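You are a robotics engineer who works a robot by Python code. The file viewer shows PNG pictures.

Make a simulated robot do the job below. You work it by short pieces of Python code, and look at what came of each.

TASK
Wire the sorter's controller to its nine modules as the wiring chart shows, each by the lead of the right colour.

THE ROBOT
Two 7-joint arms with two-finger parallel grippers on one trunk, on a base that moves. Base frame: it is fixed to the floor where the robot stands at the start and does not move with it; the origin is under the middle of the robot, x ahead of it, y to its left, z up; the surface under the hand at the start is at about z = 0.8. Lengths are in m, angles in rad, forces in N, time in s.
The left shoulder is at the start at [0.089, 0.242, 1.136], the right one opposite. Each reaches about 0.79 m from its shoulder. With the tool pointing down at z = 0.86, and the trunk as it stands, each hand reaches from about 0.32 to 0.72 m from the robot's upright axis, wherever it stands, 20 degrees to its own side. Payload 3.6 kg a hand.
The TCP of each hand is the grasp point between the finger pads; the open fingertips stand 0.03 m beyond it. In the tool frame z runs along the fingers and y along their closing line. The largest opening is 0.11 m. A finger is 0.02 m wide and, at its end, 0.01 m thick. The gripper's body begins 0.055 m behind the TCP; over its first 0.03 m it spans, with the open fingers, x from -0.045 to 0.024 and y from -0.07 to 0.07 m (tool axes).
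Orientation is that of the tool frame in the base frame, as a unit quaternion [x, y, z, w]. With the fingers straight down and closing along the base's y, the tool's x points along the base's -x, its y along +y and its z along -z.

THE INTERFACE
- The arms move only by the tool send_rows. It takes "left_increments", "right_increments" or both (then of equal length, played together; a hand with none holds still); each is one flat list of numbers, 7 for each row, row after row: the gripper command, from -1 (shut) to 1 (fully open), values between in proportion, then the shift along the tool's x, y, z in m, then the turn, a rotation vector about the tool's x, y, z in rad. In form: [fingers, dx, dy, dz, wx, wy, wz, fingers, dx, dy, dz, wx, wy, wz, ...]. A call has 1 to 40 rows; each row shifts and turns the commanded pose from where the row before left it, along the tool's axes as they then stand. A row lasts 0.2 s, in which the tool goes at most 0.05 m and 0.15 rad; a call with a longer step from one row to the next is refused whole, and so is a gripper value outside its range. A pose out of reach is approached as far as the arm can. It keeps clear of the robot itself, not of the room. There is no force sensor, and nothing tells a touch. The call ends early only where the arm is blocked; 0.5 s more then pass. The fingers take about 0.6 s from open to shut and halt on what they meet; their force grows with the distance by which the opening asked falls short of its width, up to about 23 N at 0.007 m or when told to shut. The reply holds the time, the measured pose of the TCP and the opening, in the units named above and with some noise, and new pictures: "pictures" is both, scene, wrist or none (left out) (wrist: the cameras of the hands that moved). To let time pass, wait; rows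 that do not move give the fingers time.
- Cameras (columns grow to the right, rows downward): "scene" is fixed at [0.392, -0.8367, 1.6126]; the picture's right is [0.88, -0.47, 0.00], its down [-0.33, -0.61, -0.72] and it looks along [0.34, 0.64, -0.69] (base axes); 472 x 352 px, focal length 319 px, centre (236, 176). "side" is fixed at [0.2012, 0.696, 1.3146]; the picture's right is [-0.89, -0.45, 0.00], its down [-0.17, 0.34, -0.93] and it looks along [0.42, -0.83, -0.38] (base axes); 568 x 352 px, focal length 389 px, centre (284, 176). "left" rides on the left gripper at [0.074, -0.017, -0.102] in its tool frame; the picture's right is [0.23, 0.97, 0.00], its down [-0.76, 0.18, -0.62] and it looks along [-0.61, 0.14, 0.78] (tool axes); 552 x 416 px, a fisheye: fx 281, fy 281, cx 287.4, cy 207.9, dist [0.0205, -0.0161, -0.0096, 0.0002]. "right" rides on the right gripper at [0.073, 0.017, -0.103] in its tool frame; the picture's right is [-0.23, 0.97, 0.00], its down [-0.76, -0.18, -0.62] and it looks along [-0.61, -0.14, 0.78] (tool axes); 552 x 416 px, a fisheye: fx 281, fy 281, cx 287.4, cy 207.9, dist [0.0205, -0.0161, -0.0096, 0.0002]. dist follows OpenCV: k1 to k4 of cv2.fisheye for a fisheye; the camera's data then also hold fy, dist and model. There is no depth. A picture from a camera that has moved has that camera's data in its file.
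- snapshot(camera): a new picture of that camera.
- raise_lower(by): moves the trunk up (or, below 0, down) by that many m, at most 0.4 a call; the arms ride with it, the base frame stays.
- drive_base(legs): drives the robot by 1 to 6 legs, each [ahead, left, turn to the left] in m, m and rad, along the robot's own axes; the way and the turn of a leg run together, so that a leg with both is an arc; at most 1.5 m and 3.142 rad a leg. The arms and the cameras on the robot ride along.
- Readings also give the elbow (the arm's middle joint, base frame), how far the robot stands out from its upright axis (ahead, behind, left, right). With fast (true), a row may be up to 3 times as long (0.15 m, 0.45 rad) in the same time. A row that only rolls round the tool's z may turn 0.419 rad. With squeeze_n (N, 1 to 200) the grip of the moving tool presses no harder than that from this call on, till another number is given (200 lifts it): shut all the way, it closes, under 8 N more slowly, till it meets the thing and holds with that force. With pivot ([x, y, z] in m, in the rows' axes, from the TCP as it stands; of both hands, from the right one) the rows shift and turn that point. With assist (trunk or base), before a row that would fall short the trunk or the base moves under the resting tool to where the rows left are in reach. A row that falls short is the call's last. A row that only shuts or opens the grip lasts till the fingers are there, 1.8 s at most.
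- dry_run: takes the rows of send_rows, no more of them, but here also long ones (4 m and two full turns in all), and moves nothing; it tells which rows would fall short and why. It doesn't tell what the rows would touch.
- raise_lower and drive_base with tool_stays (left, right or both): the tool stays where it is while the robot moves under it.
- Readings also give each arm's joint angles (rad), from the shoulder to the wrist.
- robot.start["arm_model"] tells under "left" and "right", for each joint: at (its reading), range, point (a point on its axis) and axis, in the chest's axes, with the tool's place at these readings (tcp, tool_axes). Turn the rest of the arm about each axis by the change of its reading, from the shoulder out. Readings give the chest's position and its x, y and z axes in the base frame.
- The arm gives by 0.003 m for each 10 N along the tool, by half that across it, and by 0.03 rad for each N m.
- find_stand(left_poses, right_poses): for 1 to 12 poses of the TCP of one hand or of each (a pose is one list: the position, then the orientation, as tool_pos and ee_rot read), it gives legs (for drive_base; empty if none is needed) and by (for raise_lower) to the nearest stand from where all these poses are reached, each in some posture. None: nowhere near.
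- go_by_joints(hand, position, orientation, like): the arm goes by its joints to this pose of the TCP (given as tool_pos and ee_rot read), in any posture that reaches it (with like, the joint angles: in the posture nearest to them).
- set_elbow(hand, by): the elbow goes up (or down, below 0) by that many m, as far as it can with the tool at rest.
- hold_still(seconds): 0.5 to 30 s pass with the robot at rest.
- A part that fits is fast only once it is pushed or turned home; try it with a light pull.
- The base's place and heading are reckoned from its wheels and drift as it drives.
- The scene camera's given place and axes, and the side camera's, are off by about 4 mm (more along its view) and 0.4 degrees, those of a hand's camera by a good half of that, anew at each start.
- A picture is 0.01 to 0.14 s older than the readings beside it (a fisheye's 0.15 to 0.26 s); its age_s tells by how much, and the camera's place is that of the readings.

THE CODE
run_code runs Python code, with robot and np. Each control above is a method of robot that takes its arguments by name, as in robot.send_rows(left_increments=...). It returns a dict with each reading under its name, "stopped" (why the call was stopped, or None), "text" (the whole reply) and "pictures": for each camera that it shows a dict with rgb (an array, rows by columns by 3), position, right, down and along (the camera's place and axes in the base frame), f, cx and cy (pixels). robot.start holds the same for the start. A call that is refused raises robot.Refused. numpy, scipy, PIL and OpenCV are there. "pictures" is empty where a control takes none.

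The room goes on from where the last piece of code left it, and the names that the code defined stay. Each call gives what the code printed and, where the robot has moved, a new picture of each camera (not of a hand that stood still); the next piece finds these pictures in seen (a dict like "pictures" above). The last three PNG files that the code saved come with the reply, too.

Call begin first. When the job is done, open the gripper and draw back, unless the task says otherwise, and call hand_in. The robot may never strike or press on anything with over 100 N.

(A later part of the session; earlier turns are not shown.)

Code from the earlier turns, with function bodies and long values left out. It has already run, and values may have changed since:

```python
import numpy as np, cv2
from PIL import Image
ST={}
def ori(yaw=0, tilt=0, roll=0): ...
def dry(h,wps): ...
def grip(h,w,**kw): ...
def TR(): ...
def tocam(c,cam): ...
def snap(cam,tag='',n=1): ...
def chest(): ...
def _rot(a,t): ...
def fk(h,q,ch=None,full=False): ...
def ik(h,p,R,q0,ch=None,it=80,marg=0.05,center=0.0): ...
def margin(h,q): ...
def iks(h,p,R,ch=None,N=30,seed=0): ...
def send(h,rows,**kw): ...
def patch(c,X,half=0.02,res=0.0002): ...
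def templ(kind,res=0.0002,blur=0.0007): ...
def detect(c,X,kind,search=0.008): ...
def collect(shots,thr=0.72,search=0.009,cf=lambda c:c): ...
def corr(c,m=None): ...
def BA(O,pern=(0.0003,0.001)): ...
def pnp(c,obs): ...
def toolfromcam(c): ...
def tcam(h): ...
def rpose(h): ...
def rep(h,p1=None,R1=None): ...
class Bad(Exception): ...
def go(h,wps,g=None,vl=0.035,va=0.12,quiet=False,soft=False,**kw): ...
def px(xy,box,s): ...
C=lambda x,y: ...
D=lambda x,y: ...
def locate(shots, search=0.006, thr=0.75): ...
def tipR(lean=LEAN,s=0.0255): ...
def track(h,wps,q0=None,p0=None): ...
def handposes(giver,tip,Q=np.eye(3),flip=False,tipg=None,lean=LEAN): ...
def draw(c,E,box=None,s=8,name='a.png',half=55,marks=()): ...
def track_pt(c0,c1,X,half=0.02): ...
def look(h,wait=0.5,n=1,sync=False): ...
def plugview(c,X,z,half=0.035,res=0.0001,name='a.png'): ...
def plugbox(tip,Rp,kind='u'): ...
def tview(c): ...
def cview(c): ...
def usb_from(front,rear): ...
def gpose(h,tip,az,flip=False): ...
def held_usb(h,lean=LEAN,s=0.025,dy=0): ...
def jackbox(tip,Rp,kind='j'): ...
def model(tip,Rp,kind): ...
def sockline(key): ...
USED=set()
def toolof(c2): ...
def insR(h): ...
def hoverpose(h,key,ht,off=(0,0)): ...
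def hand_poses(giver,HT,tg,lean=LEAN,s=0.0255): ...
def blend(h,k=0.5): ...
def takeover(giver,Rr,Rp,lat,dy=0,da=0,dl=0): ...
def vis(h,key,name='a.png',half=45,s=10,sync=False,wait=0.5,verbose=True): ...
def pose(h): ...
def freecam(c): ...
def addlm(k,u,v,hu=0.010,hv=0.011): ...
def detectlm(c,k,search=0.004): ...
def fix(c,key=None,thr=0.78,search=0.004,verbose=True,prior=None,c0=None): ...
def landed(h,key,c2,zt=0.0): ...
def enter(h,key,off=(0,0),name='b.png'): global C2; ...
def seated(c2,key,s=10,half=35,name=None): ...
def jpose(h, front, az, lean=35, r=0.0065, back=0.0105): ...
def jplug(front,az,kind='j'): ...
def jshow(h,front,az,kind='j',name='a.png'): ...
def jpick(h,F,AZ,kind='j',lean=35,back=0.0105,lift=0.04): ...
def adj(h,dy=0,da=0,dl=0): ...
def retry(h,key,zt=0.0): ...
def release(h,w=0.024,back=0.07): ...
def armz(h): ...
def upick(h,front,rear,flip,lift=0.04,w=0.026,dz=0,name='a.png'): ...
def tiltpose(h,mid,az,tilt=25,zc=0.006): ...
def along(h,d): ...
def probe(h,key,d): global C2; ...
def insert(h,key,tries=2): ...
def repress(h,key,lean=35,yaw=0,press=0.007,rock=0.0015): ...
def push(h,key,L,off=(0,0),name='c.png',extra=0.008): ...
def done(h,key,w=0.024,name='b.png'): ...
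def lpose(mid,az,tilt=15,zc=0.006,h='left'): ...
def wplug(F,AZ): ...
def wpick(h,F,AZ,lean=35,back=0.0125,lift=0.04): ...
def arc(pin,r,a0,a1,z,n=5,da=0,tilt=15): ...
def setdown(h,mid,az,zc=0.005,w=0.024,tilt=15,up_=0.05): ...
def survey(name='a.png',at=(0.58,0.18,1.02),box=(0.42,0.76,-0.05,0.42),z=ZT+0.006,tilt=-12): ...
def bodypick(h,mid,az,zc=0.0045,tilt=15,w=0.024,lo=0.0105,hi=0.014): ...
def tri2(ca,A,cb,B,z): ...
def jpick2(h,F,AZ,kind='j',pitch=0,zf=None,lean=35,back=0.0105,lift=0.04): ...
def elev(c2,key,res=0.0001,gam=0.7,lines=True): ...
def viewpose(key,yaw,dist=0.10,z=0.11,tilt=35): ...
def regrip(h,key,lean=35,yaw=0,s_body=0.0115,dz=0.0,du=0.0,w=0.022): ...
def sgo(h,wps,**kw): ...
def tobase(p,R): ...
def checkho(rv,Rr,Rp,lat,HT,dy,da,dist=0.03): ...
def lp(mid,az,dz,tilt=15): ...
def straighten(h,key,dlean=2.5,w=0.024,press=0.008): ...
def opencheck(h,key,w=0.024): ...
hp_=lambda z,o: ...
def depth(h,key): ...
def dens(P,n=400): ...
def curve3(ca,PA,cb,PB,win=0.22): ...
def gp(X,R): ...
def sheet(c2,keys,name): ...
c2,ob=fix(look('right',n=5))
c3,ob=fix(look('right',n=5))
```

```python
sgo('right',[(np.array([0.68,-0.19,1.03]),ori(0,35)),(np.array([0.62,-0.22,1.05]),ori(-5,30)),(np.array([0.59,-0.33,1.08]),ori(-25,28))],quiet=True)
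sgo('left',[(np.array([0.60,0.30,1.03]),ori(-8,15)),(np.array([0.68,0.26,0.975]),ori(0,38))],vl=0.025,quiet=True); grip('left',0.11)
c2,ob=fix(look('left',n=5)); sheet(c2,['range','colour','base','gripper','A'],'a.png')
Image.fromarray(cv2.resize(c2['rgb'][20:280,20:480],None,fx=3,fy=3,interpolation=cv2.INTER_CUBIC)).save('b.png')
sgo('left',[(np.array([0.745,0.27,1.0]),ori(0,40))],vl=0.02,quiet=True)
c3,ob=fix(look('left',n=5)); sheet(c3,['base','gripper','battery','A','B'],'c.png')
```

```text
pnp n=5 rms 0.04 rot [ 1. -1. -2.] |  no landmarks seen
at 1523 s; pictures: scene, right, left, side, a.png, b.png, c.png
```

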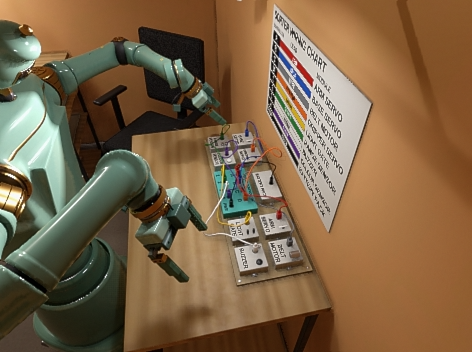

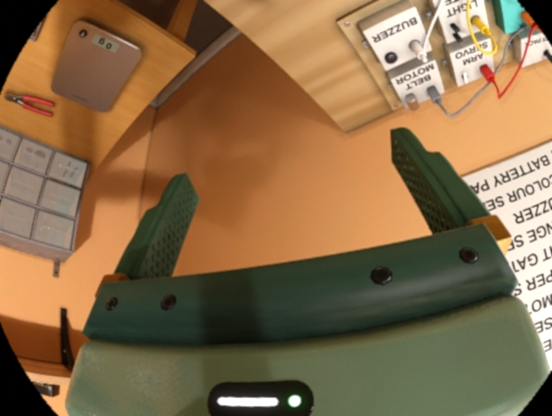

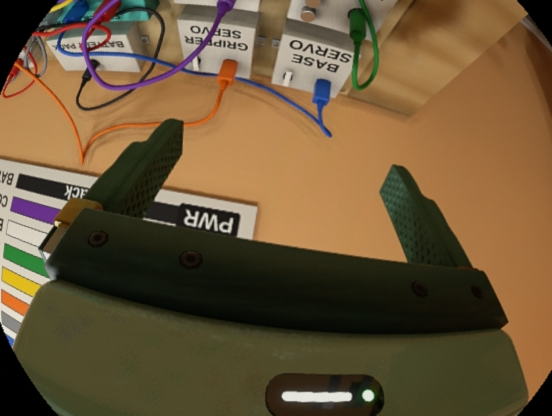

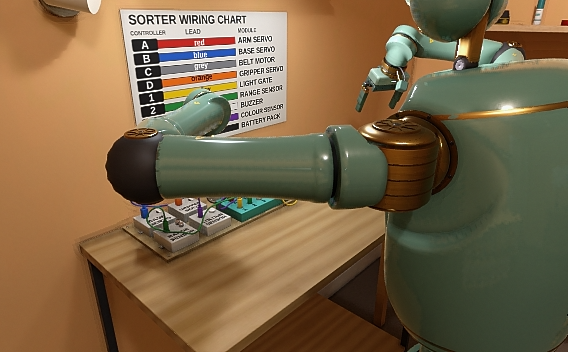

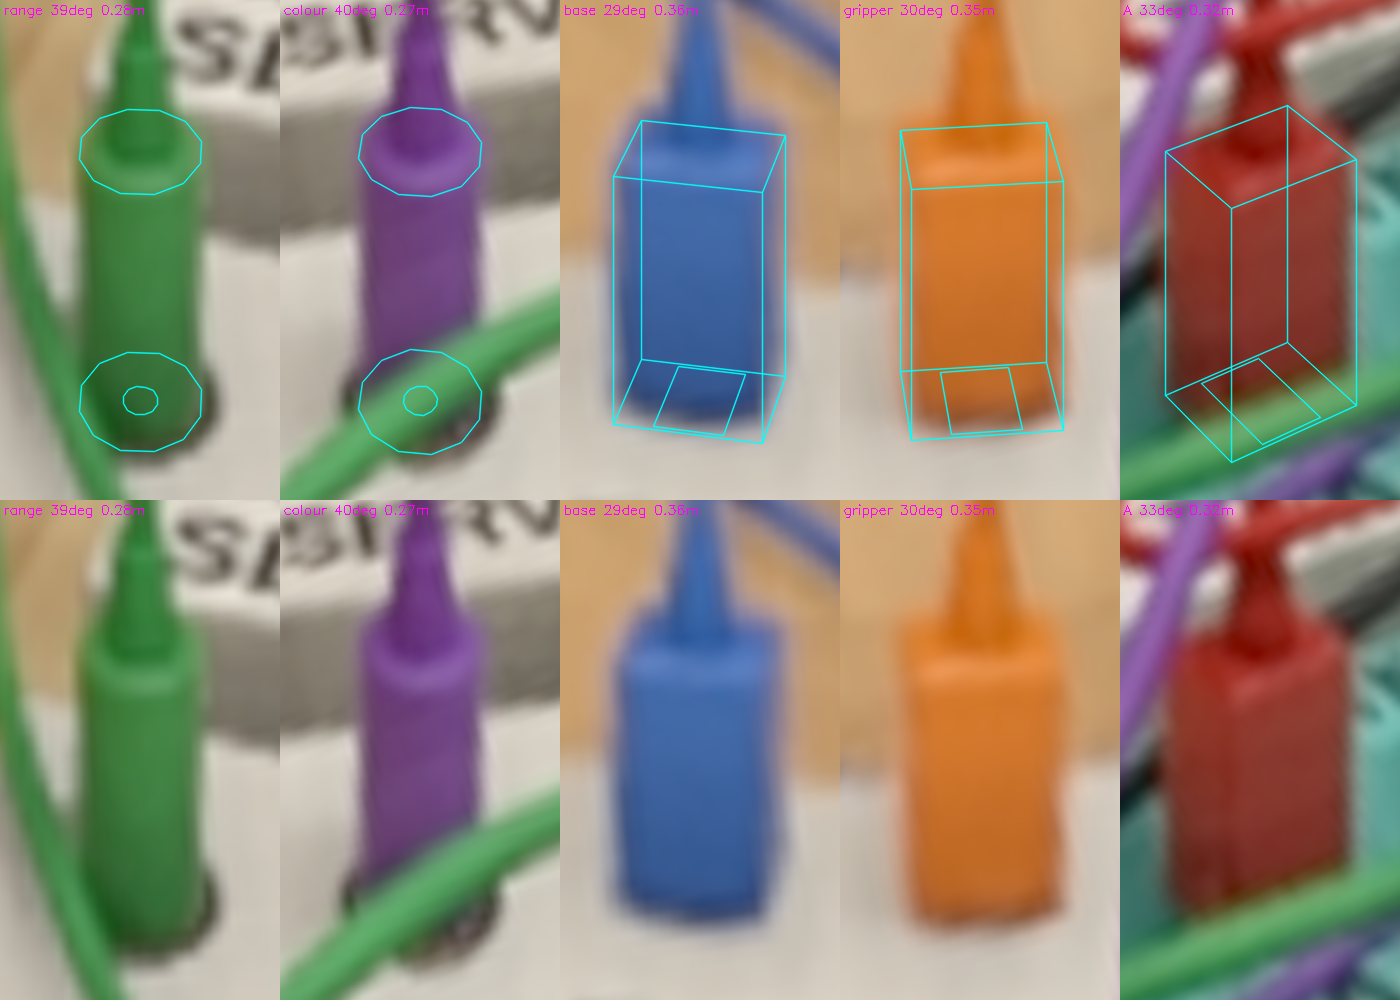

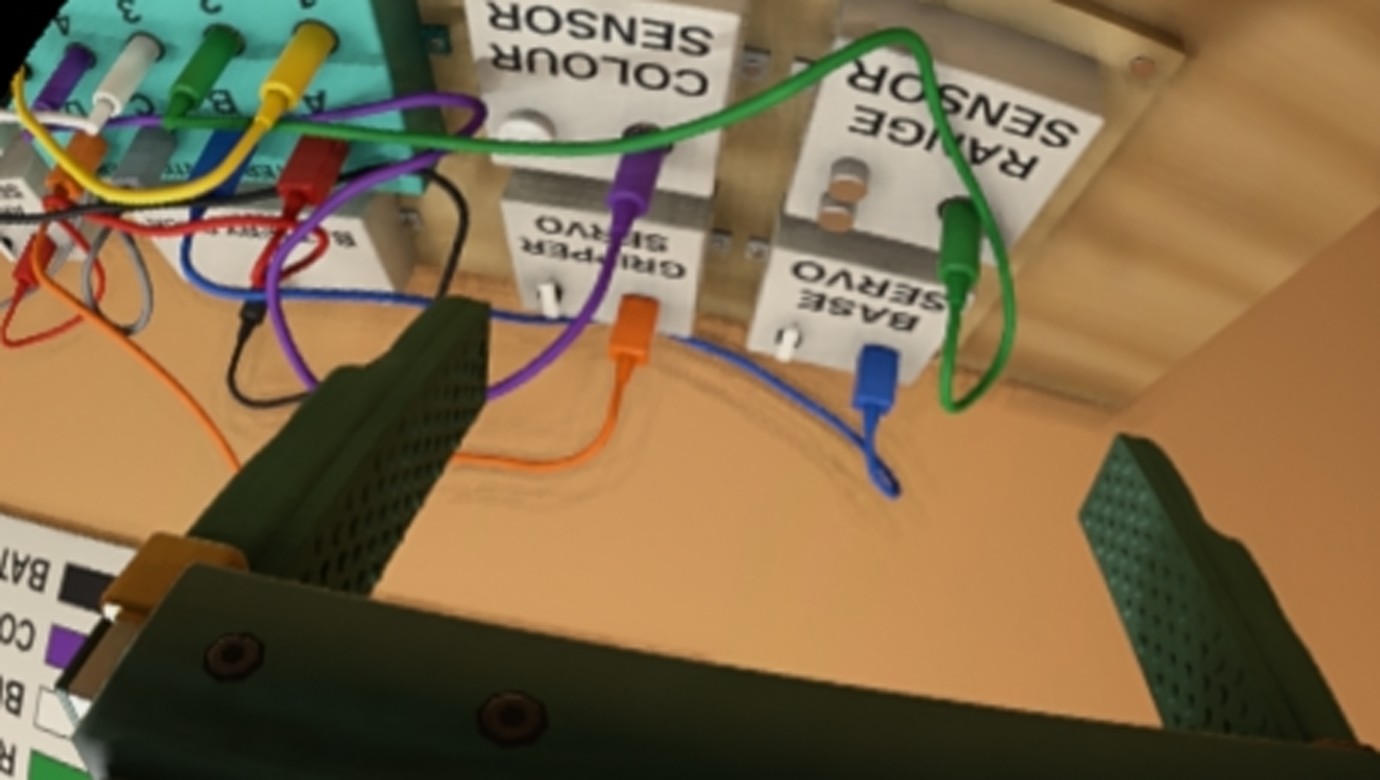

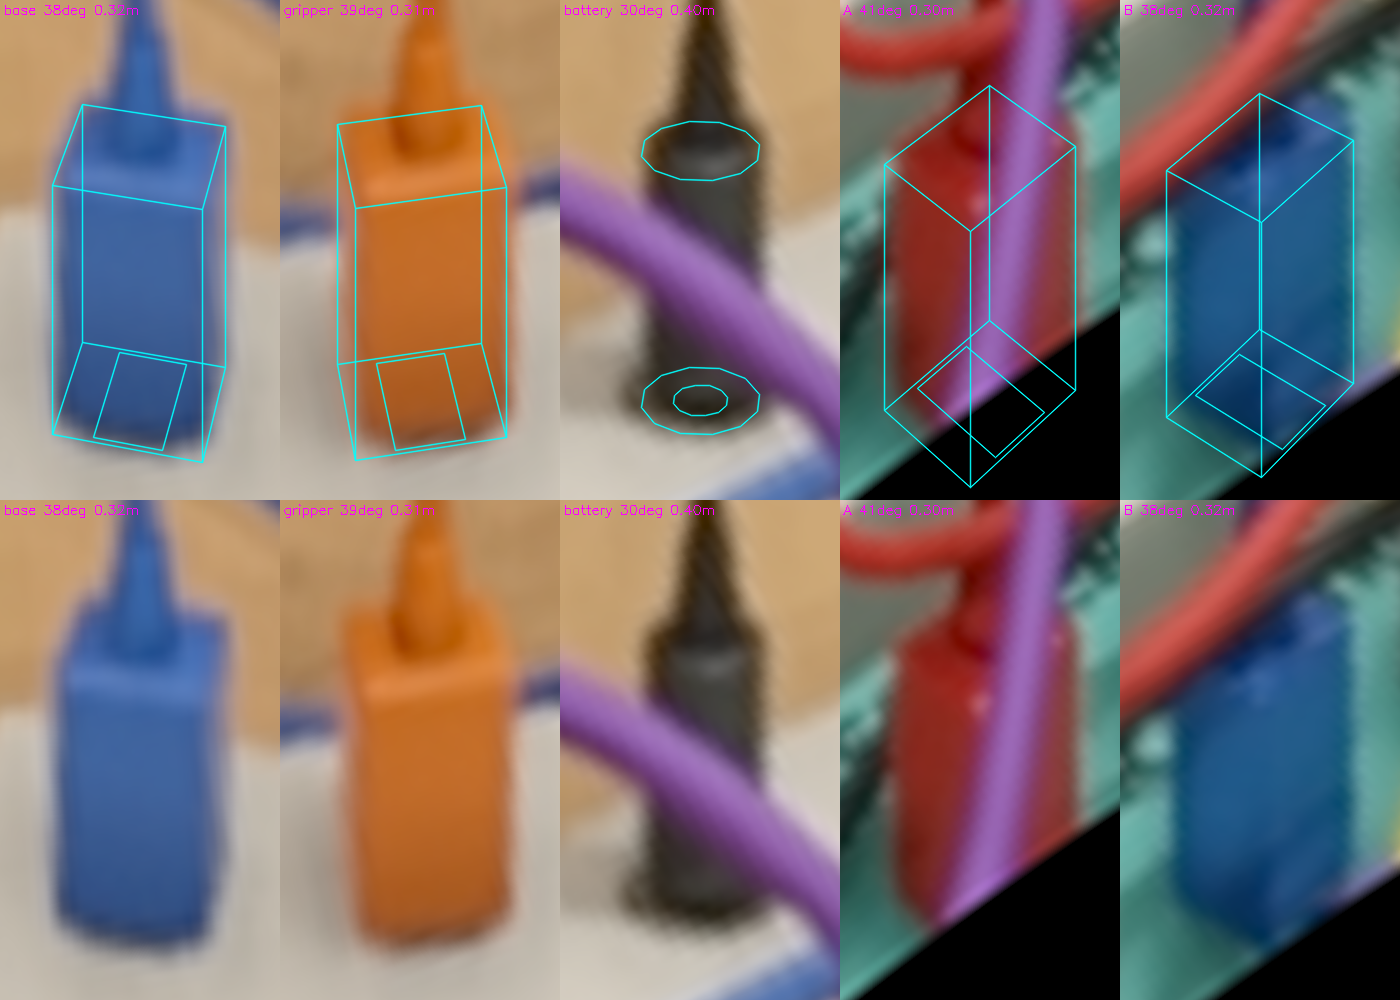

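```python
sgo('left',[(np.array([0.66,0.24,0.99]),ori(0,38)),(np.array([0.645,0.21,0.94]),ori(0,40)),(np.array([0.665,0.205,0.895]),ori(0,42))],vl=0.02,quiet=True)
c2,ob=fix(look('left',n=6)); sheet(c2,['range','colour','base','gripper','1'],'a.png')
```

```text
pnp n=6 rms 0.03 rot [ 0.  0. -1.] |
at 1526 s; pictures: scene, left, side, a.png
```

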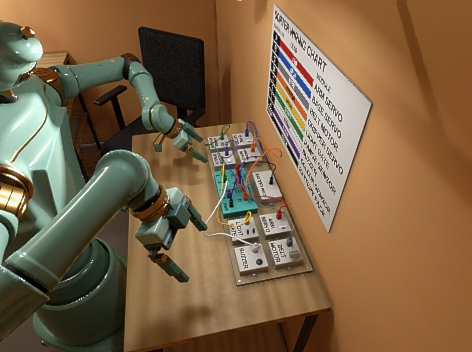

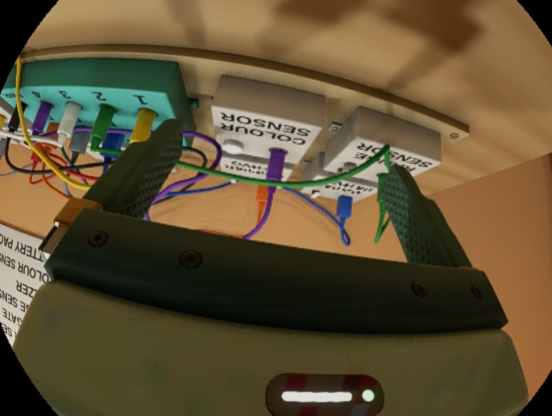

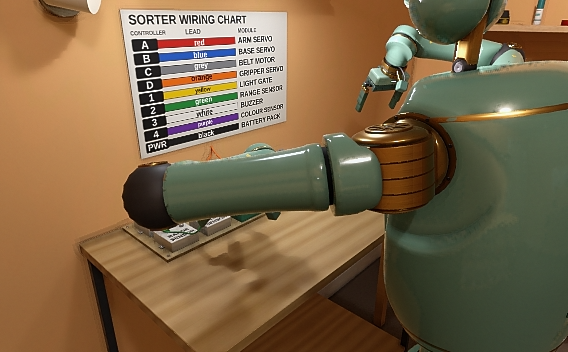

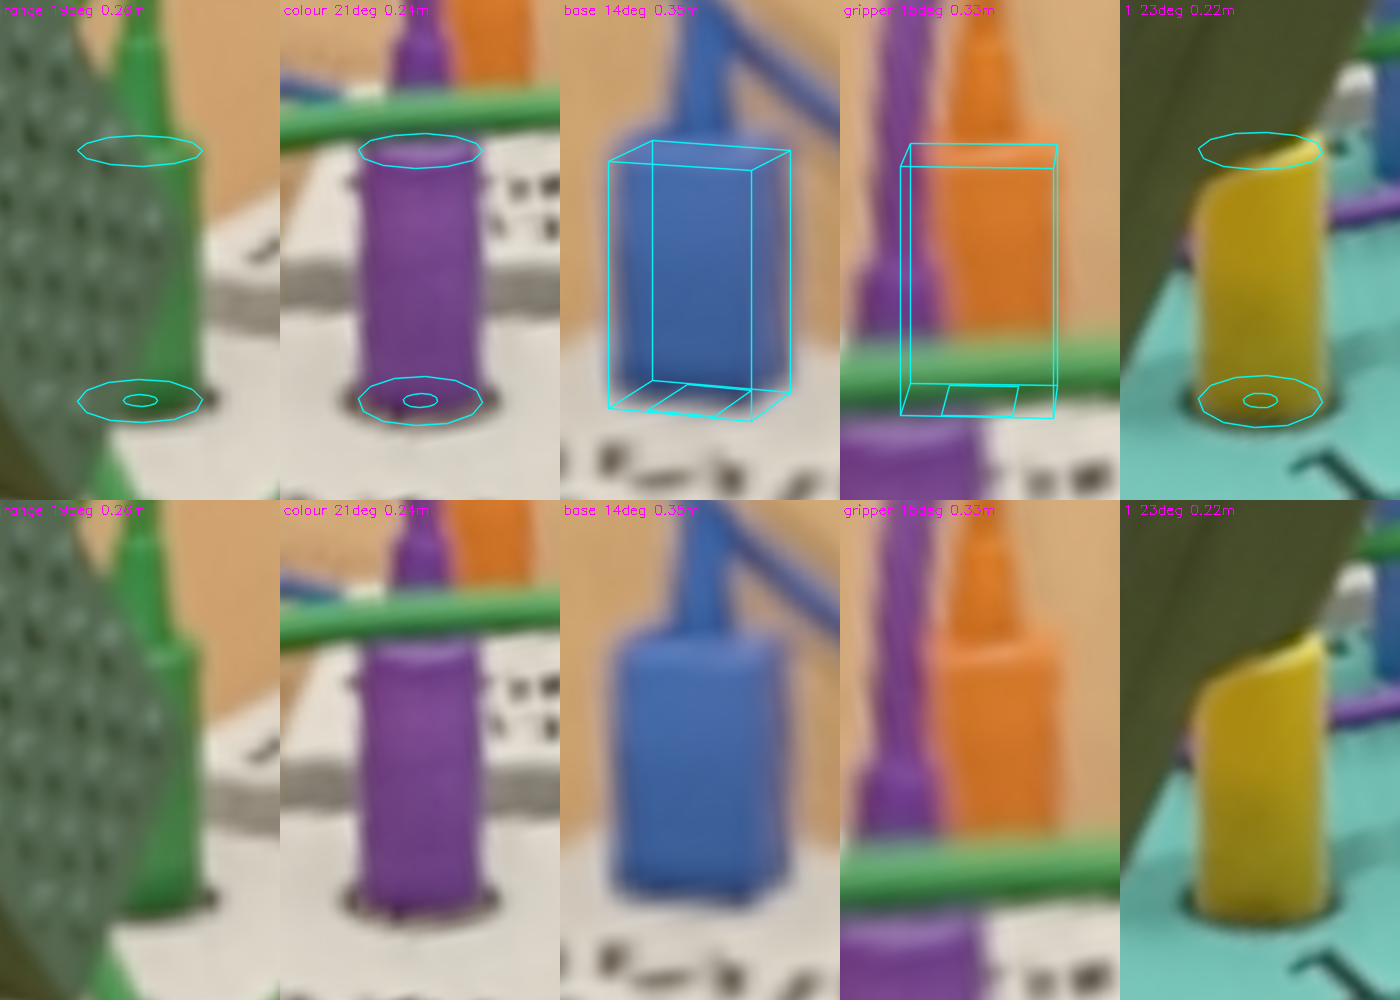

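```python
sgo('left',[(np.array([0.61,0.21,0.94]),ori(0,40)),(np.array([0.56,0.14,1.06]),ori(0,25))],vl=0.025,quiet=True)
robot.hold_still(seconds=8)
c=look('left',n=4); Image.fromarray(cv2.resize(np.rot90(c['rgb'][40:260,:],2),None,fx=2.8,fy=2.8,interpolation=cv2.INTER_CUBIC)).save('c.png')
sgo('left',[(np.array([0.52,0.36,1.10]),ori(0,15))],quiet=True)
sgo('right',[(np.array([0.53,-0.36,1.12]),ori(-25,22))],quiet=True)
s=robot.snapshot(camera='scene')['pictures']['scene']['rgb']; Image.fromarray(cv2.resize(s[0:300,170:390],None,fx=4,fy=4,interpolation=cv2.INTER_CUBIC)).save('b.png')
s=robot.snapshot(camera='side')['pictures']['side']['rgb']; Image.fromarray(cv2.resize(s[0:270,100:340],None,fx=4,fy=4,interpolation=cv2.INTER_CUBIC)).save('a.png')
print(ST['left_width'],ST['right_width'],sorted(USED))
```

```text
0.1098 0.1098 ['1', '2', '3', '4', 'A', 'B', 'C', 'D', 'PWR', 'arm', 'base', 'battery', 'belt', 'buzzer', 'colour', 'gripper', 'light', 'range']
at 1540 s; pictures: scene, right, left, side, c.png, b.png, a.png
```

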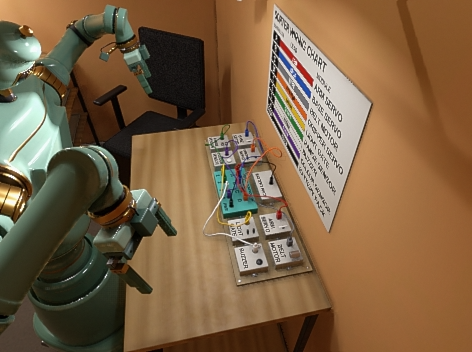

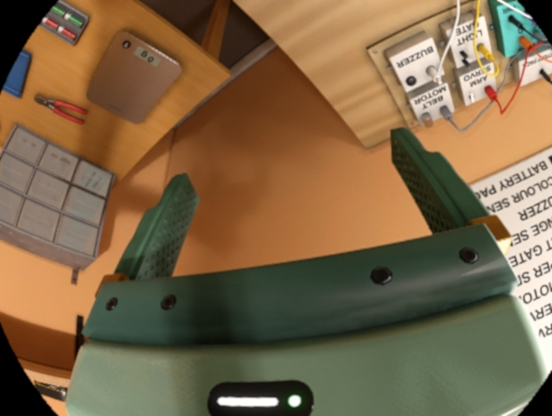

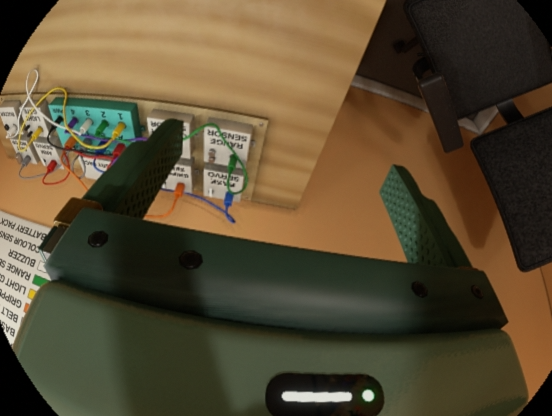

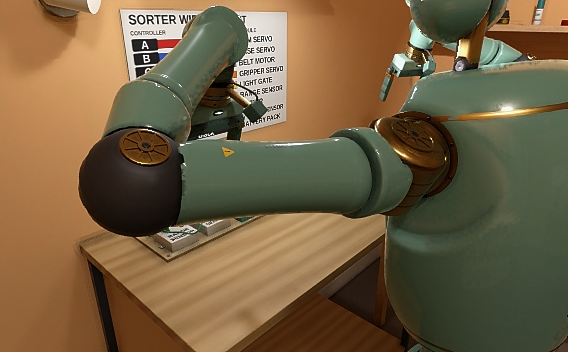

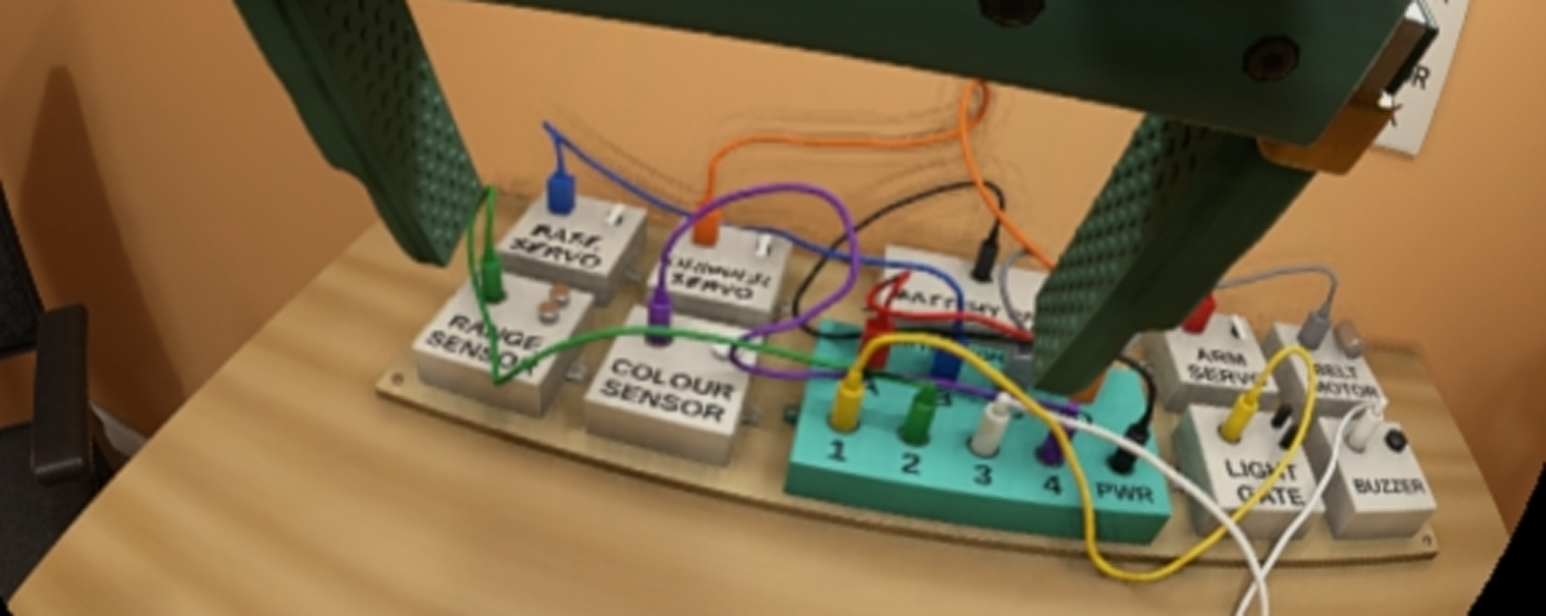

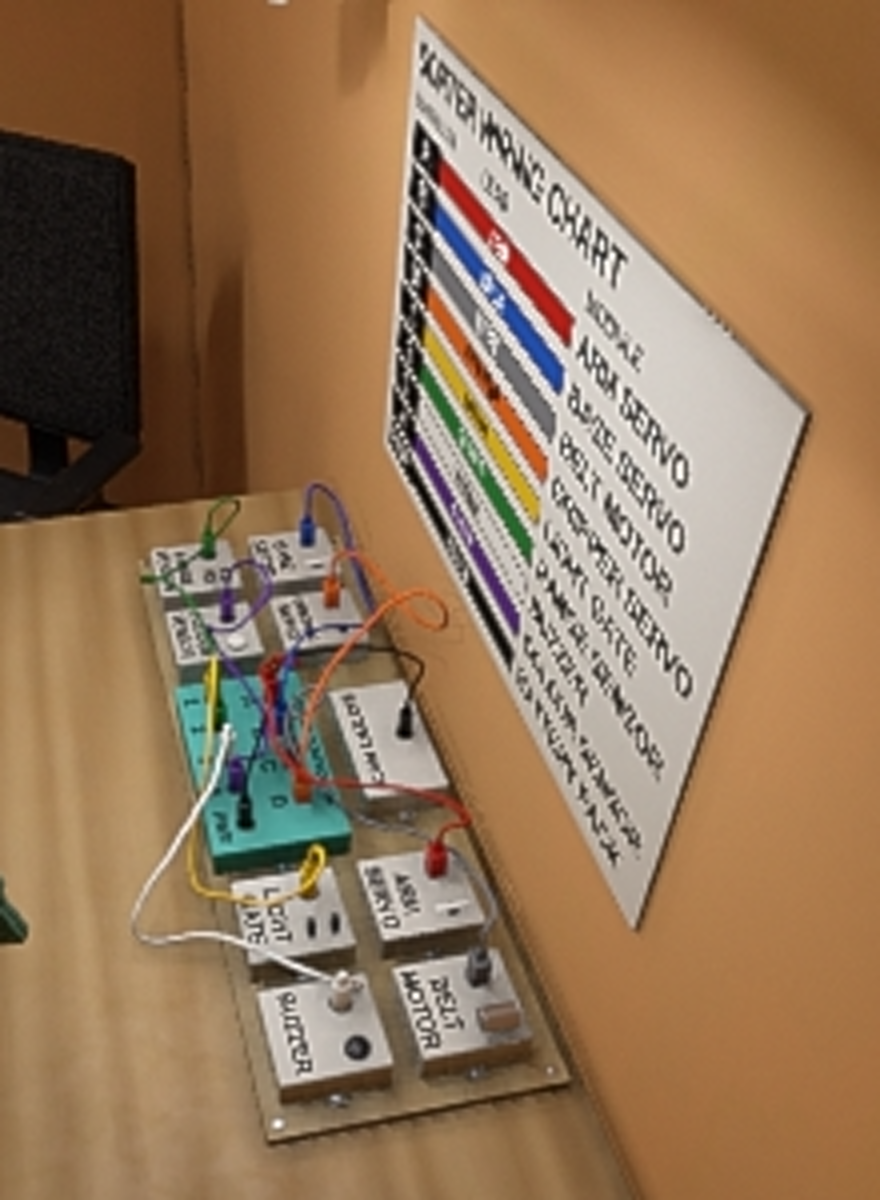

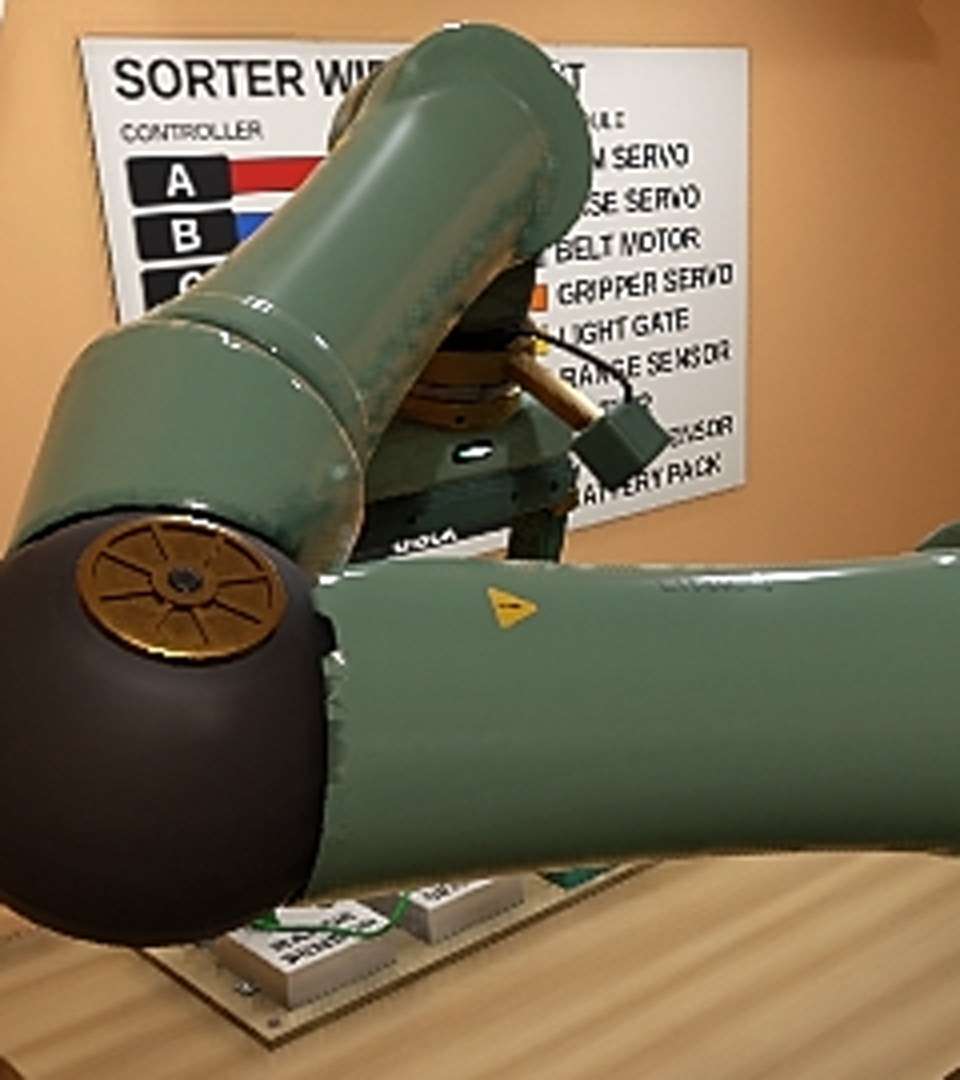

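Request:
hand_in()

```text
Handed in.
```

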